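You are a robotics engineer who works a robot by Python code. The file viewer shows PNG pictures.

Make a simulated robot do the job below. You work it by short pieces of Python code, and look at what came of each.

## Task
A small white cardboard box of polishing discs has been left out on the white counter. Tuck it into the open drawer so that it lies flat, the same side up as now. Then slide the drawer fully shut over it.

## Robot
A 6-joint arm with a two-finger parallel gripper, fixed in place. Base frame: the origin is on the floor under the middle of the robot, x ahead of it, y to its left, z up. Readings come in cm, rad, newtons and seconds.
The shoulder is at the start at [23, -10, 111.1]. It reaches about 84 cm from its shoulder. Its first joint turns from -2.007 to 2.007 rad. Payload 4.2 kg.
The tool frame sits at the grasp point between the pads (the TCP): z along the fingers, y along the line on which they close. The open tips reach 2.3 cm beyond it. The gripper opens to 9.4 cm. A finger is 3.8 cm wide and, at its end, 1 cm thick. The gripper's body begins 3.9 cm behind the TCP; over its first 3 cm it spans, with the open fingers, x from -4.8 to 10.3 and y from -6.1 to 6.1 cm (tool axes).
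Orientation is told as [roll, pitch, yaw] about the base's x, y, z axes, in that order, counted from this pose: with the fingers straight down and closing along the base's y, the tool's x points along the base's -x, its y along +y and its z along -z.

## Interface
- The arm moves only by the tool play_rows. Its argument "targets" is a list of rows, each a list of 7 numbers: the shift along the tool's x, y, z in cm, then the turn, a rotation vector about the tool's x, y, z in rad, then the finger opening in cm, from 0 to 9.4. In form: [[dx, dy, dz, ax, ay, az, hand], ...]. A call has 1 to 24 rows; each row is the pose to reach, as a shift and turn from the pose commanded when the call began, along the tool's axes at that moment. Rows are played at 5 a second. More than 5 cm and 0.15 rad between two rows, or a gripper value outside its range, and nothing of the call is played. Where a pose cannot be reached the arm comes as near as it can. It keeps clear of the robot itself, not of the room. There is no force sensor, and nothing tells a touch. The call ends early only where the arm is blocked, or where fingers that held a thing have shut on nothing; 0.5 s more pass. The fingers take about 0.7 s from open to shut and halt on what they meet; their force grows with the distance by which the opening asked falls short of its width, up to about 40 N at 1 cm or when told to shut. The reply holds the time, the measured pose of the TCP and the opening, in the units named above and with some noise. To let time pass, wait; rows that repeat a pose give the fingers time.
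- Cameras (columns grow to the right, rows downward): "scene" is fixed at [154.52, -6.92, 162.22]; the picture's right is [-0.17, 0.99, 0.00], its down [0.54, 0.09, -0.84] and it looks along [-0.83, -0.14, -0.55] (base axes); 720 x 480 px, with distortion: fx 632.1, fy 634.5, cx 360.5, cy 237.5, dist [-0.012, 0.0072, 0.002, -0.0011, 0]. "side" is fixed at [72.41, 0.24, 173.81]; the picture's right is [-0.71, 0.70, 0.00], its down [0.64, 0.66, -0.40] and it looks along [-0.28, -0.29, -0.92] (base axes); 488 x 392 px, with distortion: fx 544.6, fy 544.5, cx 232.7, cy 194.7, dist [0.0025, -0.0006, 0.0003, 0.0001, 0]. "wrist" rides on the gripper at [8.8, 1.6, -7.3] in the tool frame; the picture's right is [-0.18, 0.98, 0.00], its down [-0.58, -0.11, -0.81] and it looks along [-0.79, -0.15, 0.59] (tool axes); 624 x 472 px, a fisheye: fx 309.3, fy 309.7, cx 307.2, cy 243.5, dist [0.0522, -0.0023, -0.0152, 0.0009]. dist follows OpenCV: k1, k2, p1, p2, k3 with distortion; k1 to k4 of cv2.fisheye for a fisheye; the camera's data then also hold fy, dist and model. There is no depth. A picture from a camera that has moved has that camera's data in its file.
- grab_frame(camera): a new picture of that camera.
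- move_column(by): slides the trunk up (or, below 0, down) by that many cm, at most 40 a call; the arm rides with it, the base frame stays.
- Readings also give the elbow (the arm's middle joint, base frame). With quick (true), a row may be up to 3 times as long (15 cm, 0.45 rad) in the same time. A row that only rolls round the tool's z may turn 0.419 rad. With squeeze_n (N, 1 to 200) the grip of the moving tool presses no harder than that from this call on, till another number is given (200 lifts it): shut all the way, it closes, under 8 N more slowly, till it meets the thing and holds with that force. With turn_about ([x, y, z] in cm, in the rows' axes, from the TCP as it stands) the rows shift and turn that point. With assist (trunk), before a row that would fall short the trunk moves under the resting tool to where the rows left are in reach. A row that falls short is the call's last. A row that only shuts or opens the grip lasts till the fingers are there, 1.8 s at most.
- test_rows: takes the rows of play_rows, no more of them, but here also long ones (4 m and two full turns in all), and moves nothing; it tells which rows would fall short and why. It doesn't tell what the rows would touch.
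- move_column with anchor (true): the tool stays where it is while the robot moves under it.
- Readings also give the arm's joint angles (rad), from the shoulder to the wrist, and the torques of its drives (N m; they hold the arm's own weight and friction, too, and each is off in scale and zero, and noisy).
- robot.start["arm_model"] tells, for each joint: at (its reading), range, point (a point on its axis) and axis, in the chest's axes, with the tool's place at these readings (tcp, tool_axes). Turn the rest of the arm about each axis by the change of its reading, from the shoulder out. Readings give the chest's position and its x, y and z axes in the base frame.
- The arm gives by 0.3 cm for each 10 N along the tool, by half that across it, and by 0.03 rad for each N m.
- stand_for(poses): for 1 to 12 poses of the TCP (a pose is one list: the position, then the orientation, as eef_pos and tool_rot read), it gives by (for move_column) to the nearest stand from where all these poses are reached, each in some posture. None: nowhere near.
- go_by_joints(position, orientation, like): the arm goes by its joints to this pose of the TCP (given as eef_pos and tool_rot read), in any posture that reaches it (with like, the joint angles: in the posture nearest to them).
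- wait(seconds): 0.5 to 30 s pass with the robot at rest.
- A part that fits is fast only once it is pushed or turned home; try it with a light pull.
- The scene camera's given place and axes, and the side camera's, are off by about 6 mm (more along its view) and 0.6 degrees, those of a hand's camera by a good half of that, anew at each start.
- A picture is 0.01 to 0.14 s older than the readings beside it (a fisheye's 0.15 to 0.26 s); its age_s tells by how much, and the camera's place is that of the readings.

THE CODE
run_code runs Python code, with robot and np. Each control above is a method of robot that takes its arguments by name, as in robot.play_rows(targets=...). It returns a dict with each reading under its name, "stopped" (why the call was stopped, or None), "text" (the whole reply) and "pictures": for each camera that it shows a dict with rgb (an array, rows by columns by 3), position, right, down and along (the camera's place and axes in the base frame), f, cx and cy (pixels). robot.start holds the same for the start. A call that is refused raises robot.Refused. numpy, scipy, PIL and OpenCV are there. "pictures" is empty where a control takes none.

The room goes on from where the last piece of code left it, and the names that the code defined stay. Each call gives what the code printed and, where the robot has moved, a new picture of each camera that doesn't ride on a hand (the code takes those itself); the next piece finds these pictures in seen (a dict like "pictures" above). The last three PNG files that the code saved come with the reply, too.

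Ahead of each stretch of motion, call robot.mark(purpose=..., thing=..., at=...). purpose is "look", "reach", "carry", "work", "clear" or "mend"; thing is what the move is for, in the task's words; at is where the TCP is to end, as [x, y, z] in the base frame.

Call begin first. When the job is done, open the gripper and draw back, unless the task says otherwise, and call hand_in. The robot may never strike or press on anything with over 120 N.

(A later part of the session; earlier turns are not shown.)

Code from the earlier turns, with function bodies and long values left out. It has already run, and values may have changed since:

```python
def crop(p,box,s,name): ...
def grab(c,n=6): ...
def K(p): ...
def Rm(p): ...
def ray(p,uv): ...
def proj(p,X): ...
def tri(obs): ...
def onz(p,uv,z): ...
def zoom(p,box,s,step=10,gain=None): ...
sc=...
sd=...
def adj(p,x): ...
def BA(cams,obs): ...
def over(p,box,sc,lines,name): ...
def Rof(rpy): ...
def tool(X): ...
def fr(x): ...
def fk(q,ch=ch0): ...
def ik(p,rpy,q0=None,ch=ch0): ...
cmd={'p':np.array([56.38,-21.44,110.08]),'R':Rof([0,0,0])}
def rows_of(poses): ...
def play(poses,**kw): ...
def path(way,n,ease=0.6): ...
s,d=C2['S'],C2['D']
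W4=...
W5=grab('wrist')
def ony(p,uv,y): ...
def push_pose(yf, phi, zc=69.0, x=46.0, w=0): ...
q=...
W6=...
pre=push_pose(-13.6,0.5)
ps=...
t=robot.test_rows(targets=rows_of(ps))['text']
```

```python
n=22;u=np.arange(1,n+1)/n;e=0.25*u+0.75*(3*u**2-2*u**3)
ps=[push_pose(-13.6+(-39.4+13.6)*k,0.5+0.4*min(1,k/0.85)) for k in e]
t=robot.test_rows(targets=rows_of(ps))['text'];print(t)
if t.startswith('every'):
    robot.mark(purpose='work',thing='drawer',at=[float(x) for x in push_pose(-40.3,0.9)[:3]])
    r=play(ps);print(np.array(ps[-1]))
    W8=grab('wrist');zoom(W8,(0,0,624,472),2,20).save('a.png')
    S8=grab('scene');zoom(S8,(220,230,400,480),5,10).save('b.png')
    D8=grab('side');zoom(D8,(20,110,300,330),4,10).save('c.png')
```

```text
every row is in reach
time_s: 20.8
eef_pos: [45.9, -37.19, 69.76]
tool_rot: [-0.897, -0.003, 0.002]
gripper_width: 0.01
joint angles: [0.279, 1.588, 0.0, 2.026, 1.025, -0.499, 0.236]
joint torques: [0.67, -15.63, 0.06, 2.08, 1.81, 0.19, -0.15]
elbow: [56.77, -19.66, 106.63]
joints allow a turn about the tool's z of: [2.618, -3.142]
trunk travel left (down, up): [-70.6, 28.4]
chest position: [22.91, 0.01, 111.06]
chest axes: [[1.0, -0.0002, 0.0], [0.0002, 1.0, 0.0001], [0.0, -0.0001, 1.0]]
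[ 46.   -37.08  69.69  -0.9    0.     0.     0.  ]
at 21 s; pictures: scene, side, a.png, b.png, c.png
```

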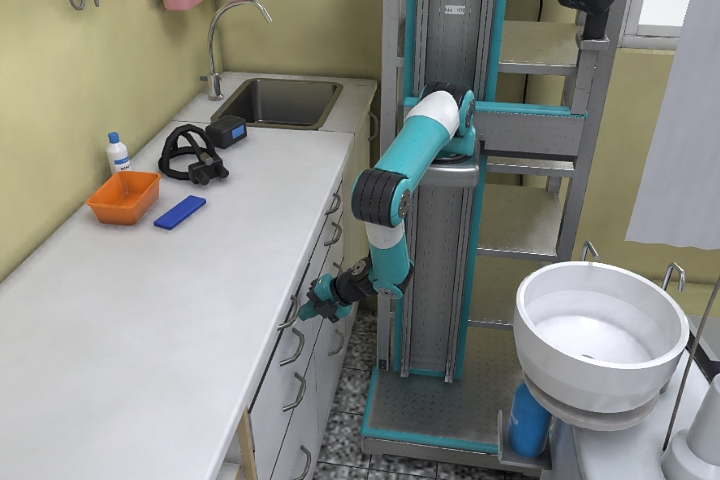

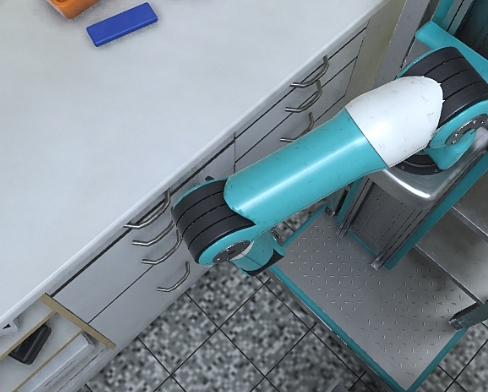

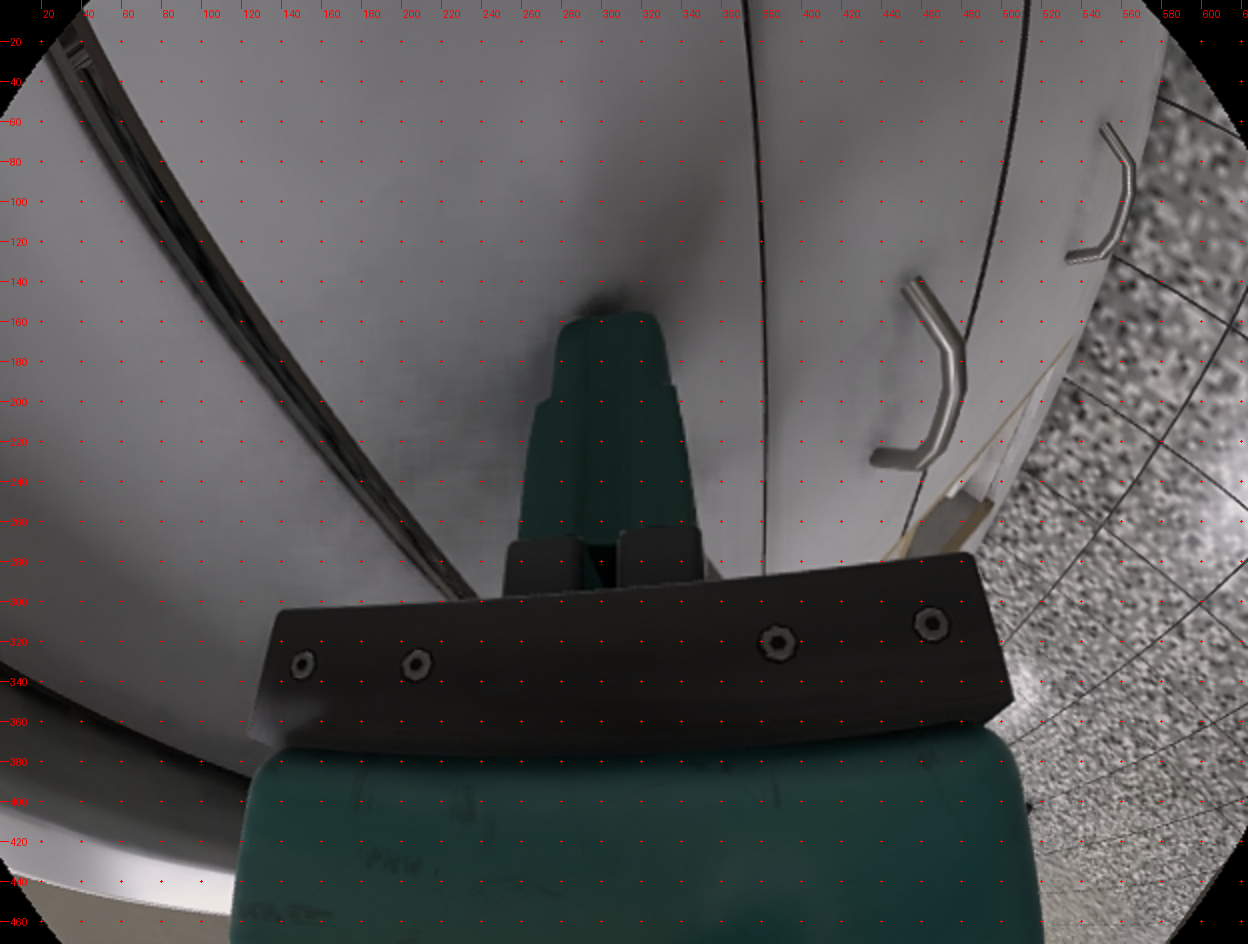

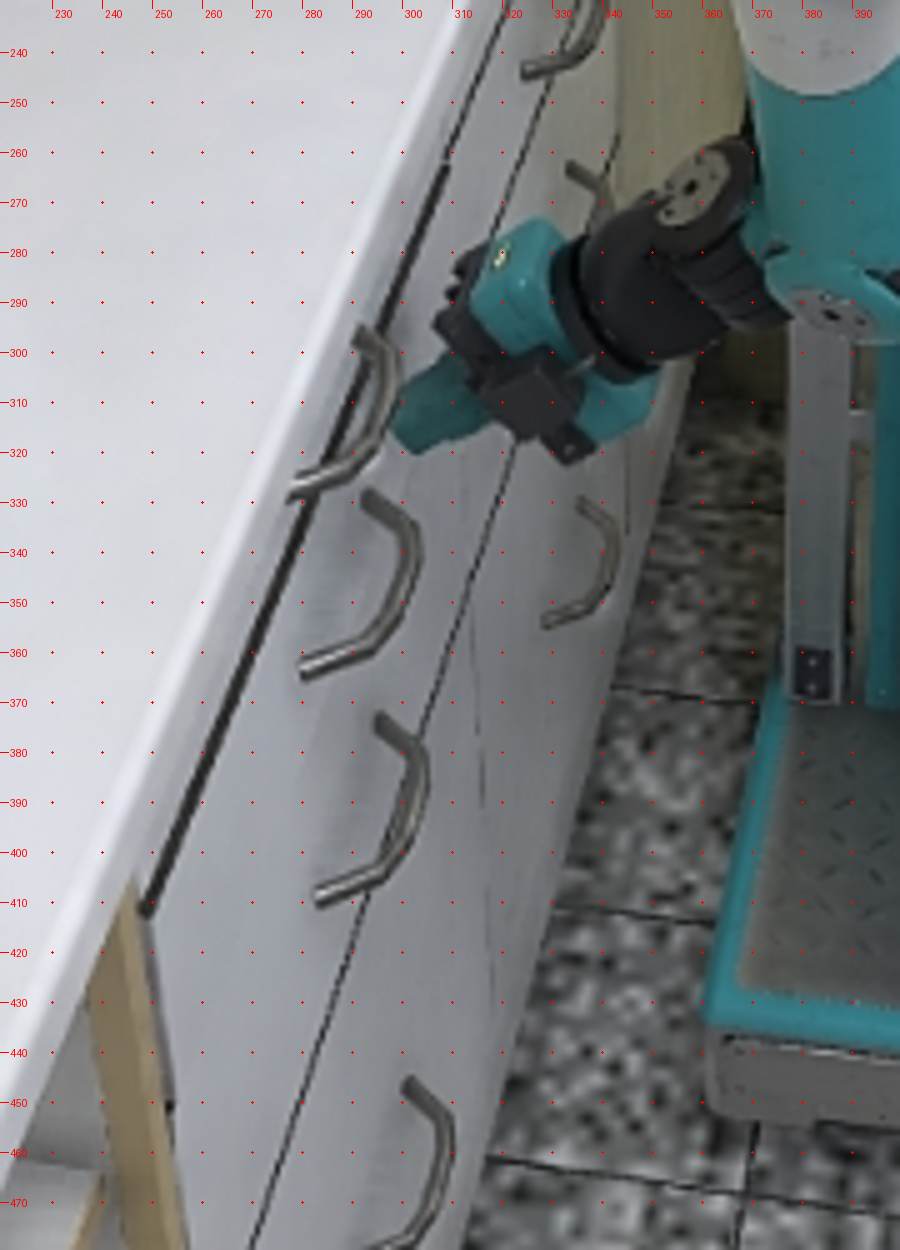

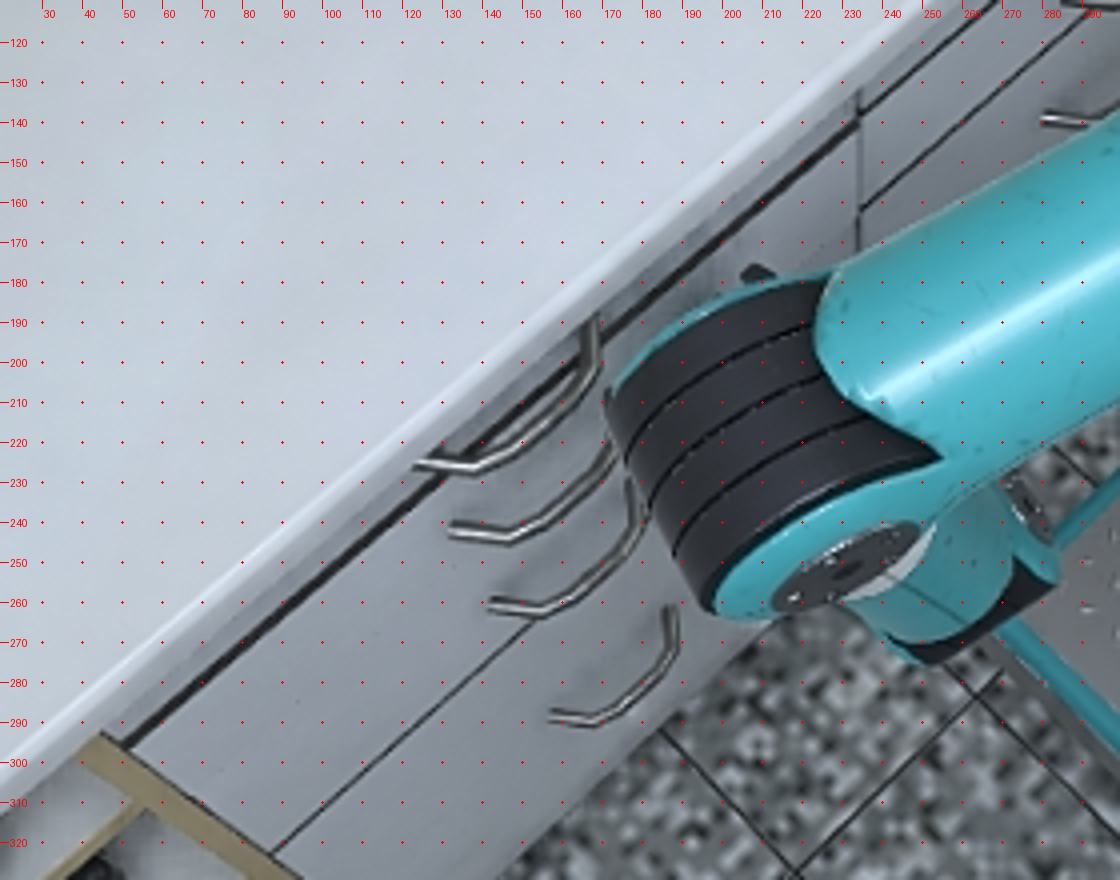

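```python
a=tri([(s,(279.5,364)),(d,(131.5,242))])[0];b=tri([(s,(282.5,409.5)),(d,(141.5,260))])[0];print(a,b)
gap=float(np.clip(a[1]-b[1],0.3,0.8));print(gap)
ps=[push_pose(-39.4-(gap+0.3)*k,0.9) for k in (0.4,0.75,1)]
r=play(ps);print(np.array(ps[-1]))
W9=grab('wrist');zoom(W9,(0,0,624,472),2,20).save('a.png')
S9=grab('scene');zoom(S9,(220,230,400,480),5,10).save('b.png')
D9=grab('side');zoom(D9,(20,110,300,330),4,10).save('c.png')
```

```text
[ 62.85 -39.59  68.43] [ 62.67 -39.96  54.47]
0.36999999999999744
time_s: 21.7
eef_pos: [46.01, -37.75, 69.79]
tool_rot: [-0.897, -0.003, 0.002]
gripper_width: 0.01
joint angles: [0.3, 1.583, 0.0, 2.021, 1.025, -0.51, 0.213]
joint torques: [1.04, -15.9, -0.01, 1.22, 1.8, 0.17, -0.15]
elbow: [56.47, -20.24, 107.19]
joints allow a turn about the tool's z of: [2.793, -3.142]
trunk travel left (down, up): [-70.6, 28.4]
chest position: [22.91, 0.03, 111.07]
chest axes: [[1.0, 0.0, 0.0], [0.0, 1.0, 0.0], [0.0, 0.0, 1.0]]
[ 46.   -37.75  69.69  -0.9    0.     0.     0.  ]
at 22 s; pictures: scene, side, a.png, b.png, c.png
```

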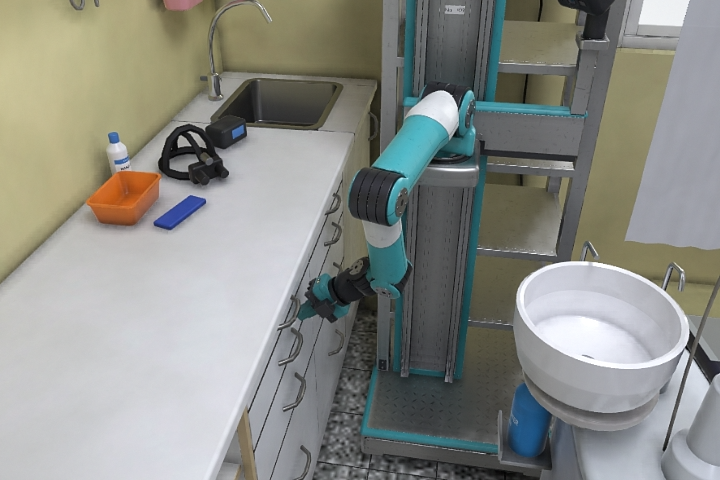

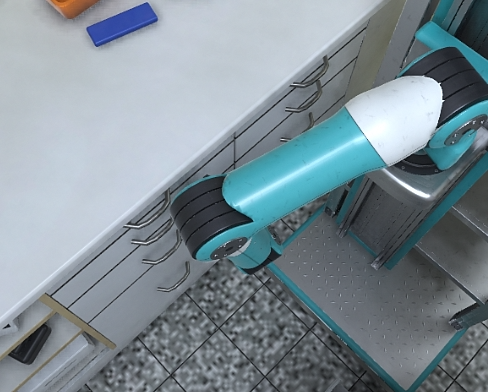

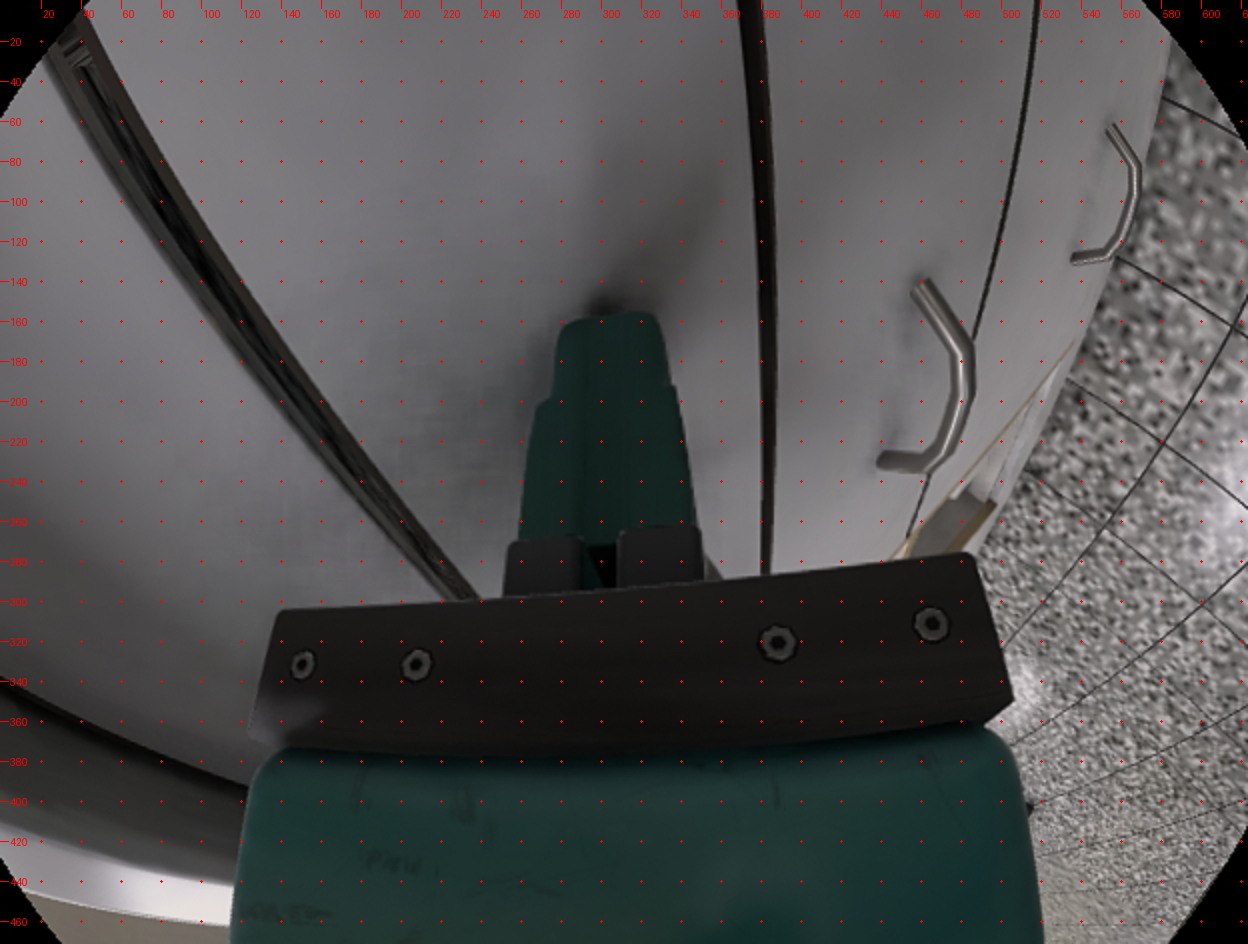

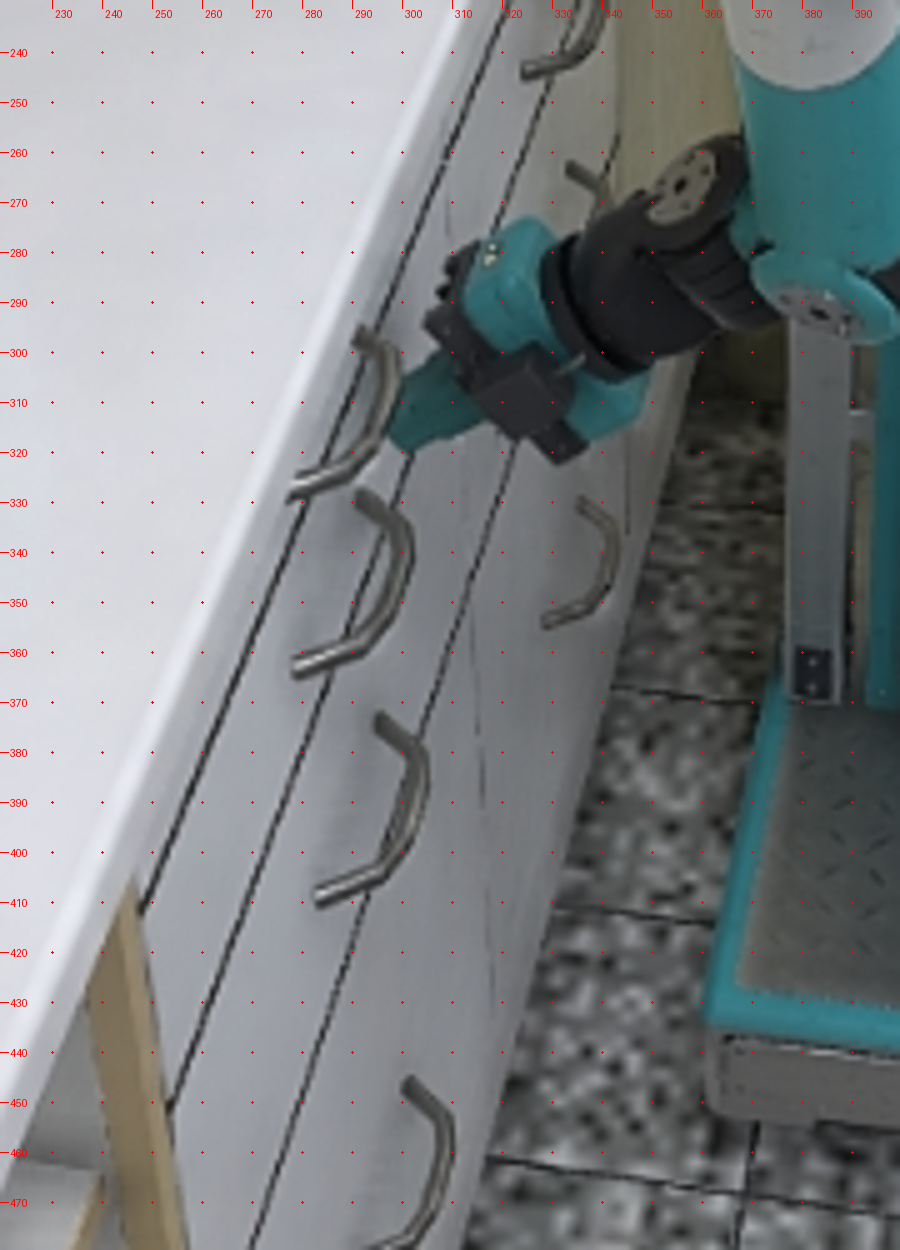

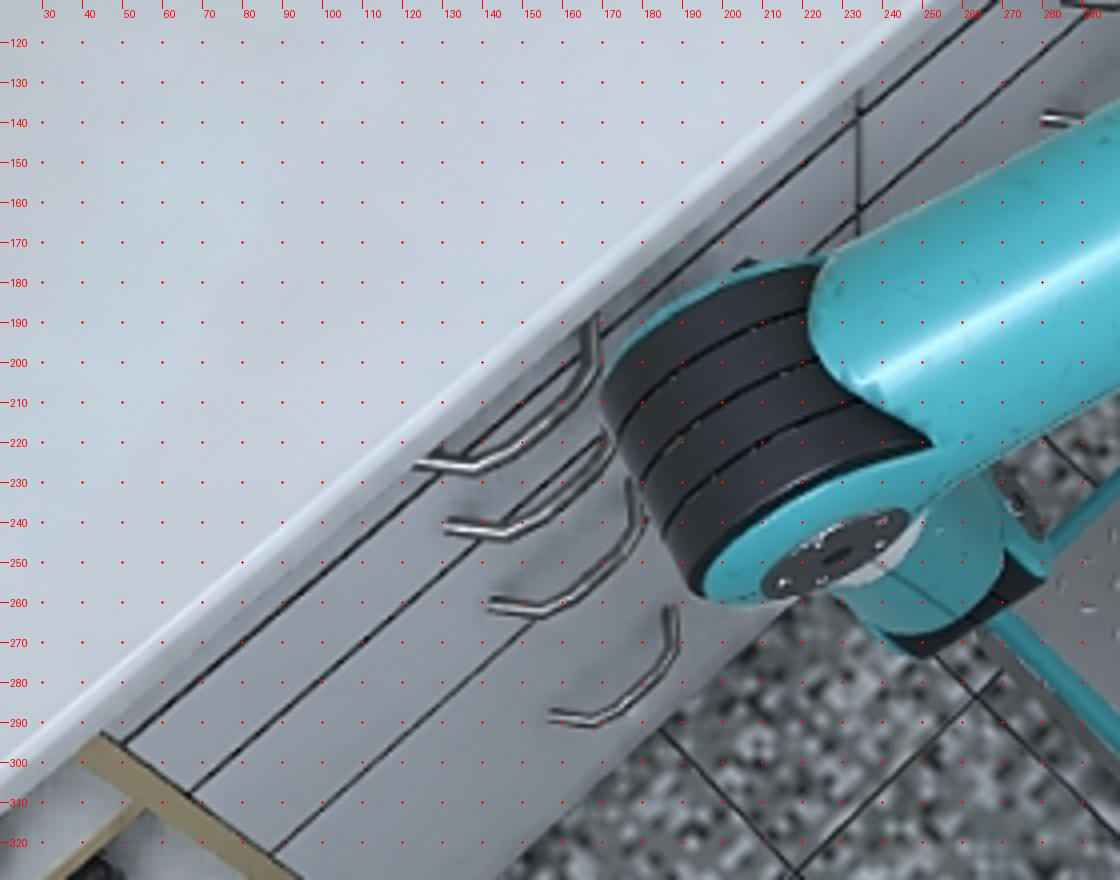

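```python
ps=path([[*cmd['p'],-0.9,0,0,0],[46,-33.5,71.3,-0.9,0,0,0],[46,-28,74.5,-0.82,0,0,9.4],[46,-24,77,-0.72,0,0,9.4]],7)
t=robot.test_rows(targets=rows_of(ps))['text'];print(t)
if t.startswith('every'):
    robot.mark(purpose='clear',thing='drawer',at=[46,-24,77])
    r=play(ps)
    S10=grab('scene');zoom(S10,(220,230,400,480),5,10).save('b.png')
    D10=grab('side');zoom(D10,(20,110,300,330),4,10).save('c.png')
    W10=grab('wrist');zoom(W10,(0,0,624,472),2,20).save('a.png')
```

```text
every row is in reach
time_s: 23.8
eef_pos: [45.92, -24.0, 77.09]
tool_rot: [-0.718, -0.001, -0.004]
gripper_width: 9.37
joint angles: [-0.127, 1.299, 0.0, 2.4, 0.761, -0.332, 0.475]
joint torques: [0.81, -14.23, 0.22, 3.02, 1.46, 0.32, -0.11]
elbow: [57.61, -5.48, 116.83]
joints allow a turn about the tool's z of: [2.443, -3.491]
trunk travel left (down, up): [-70.6, 28.4]
chest position: [22.92, 0.03, 111.06]
chest axes: [[1.0, 0.0, -0.0001], [0.0, 1.0, 0.0], [0.0001, 0.0, 1.0]]
at 24 s; pictures: scene, side, b.png, c.png, a.png
```

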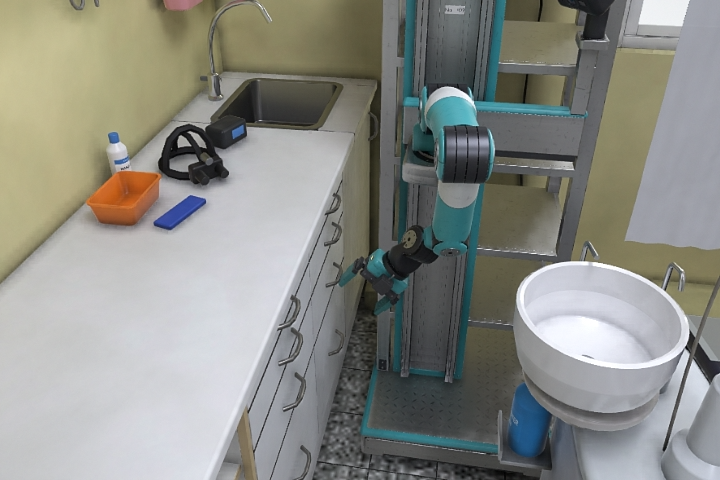

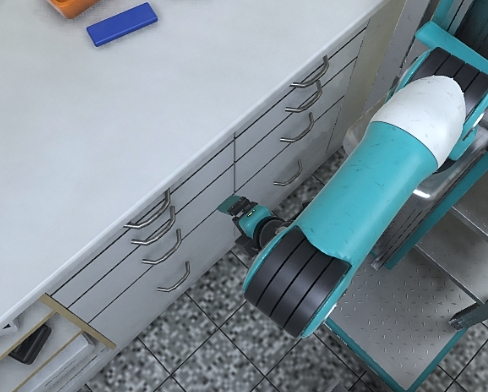

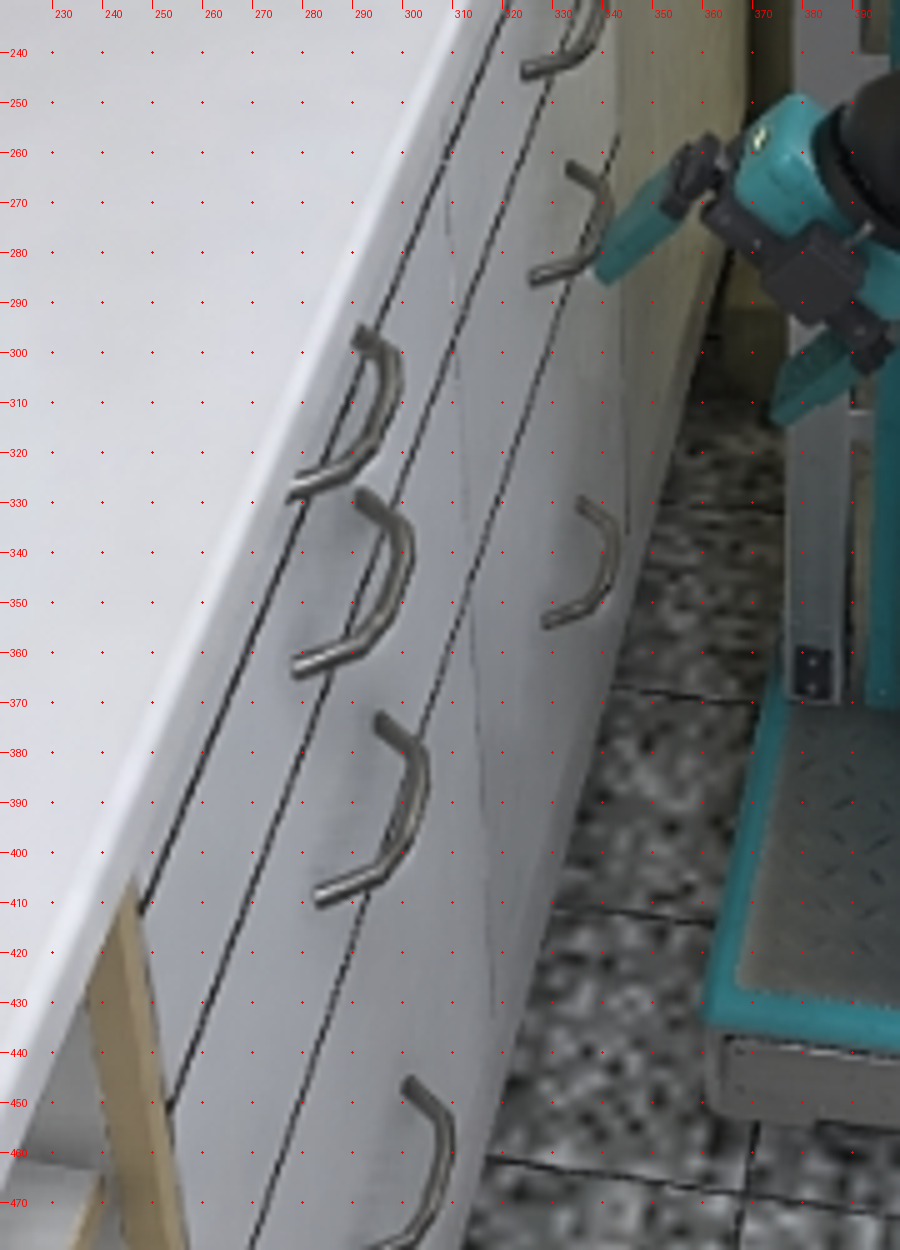

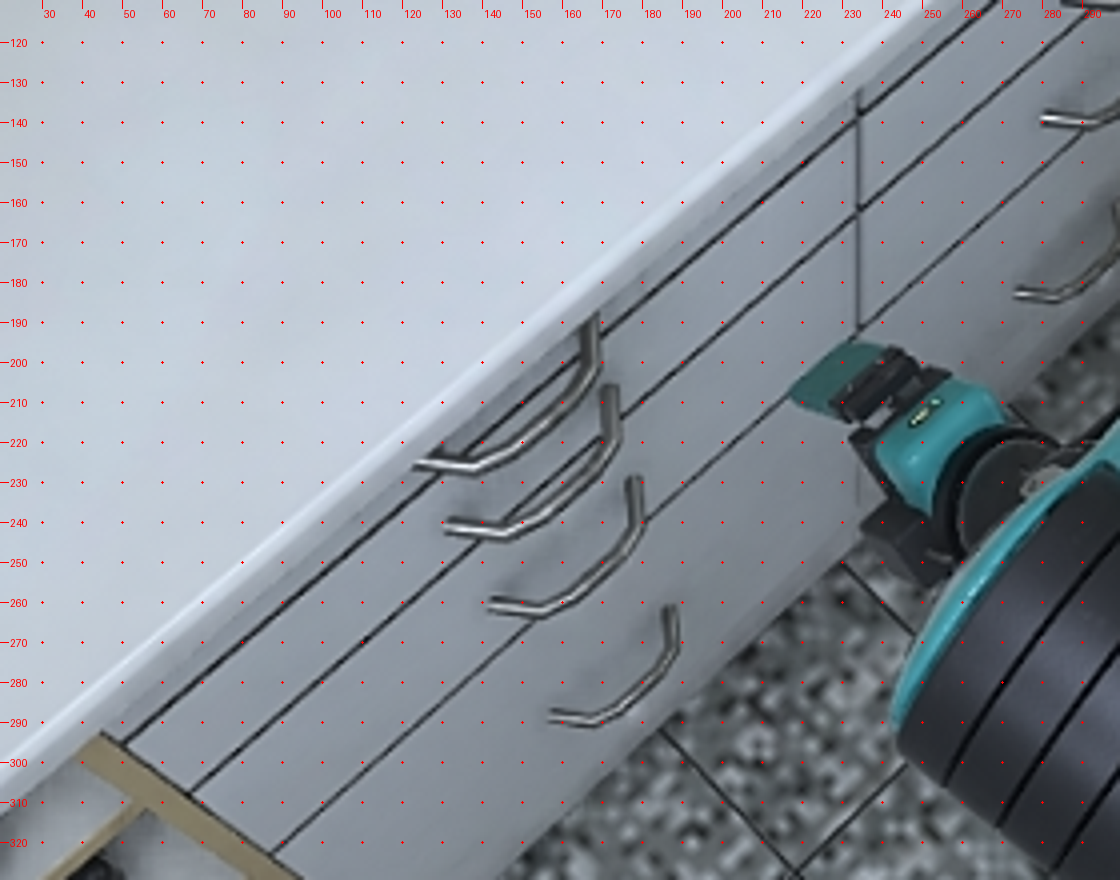

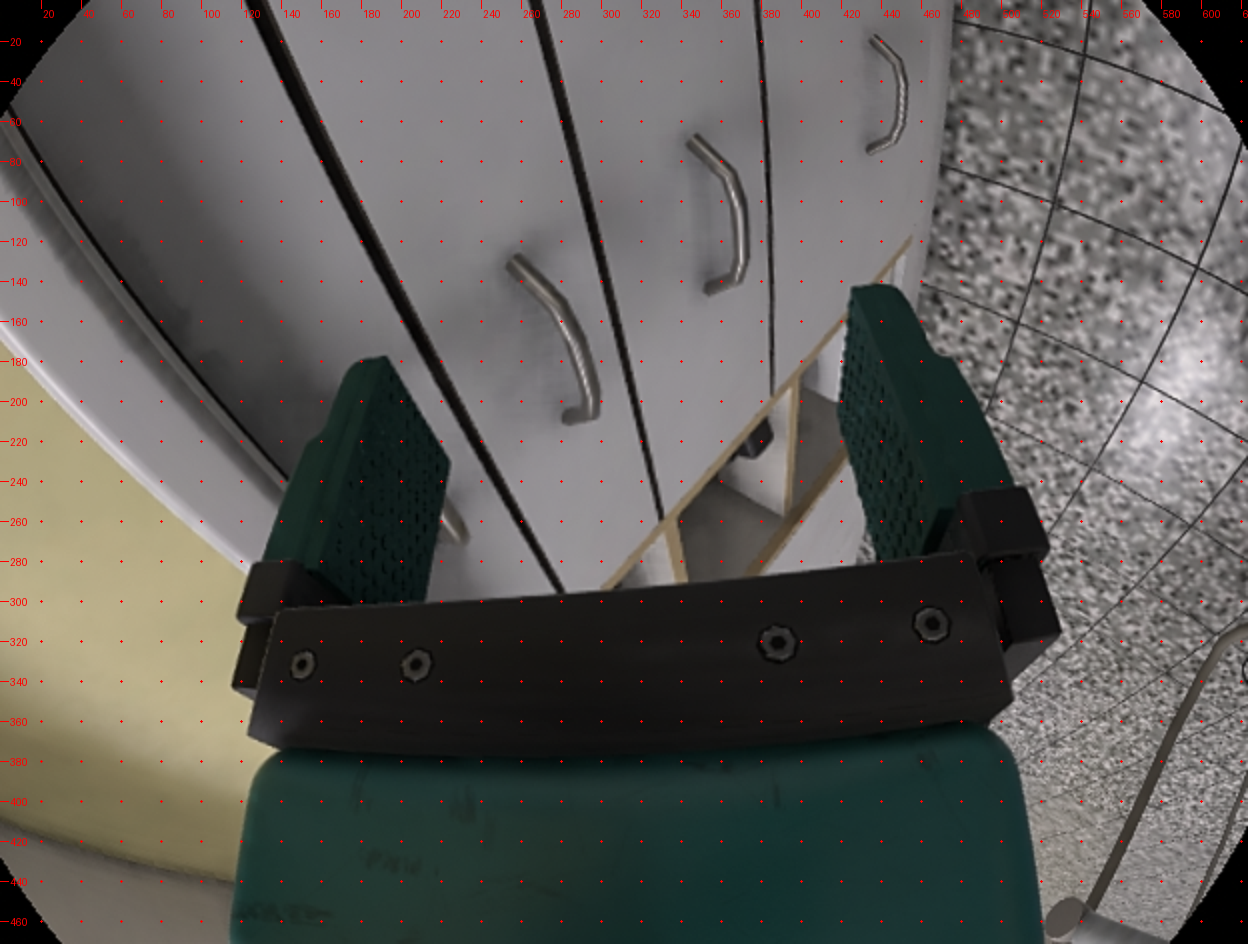

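Request:
hand_in()

```text
Handed in.
```

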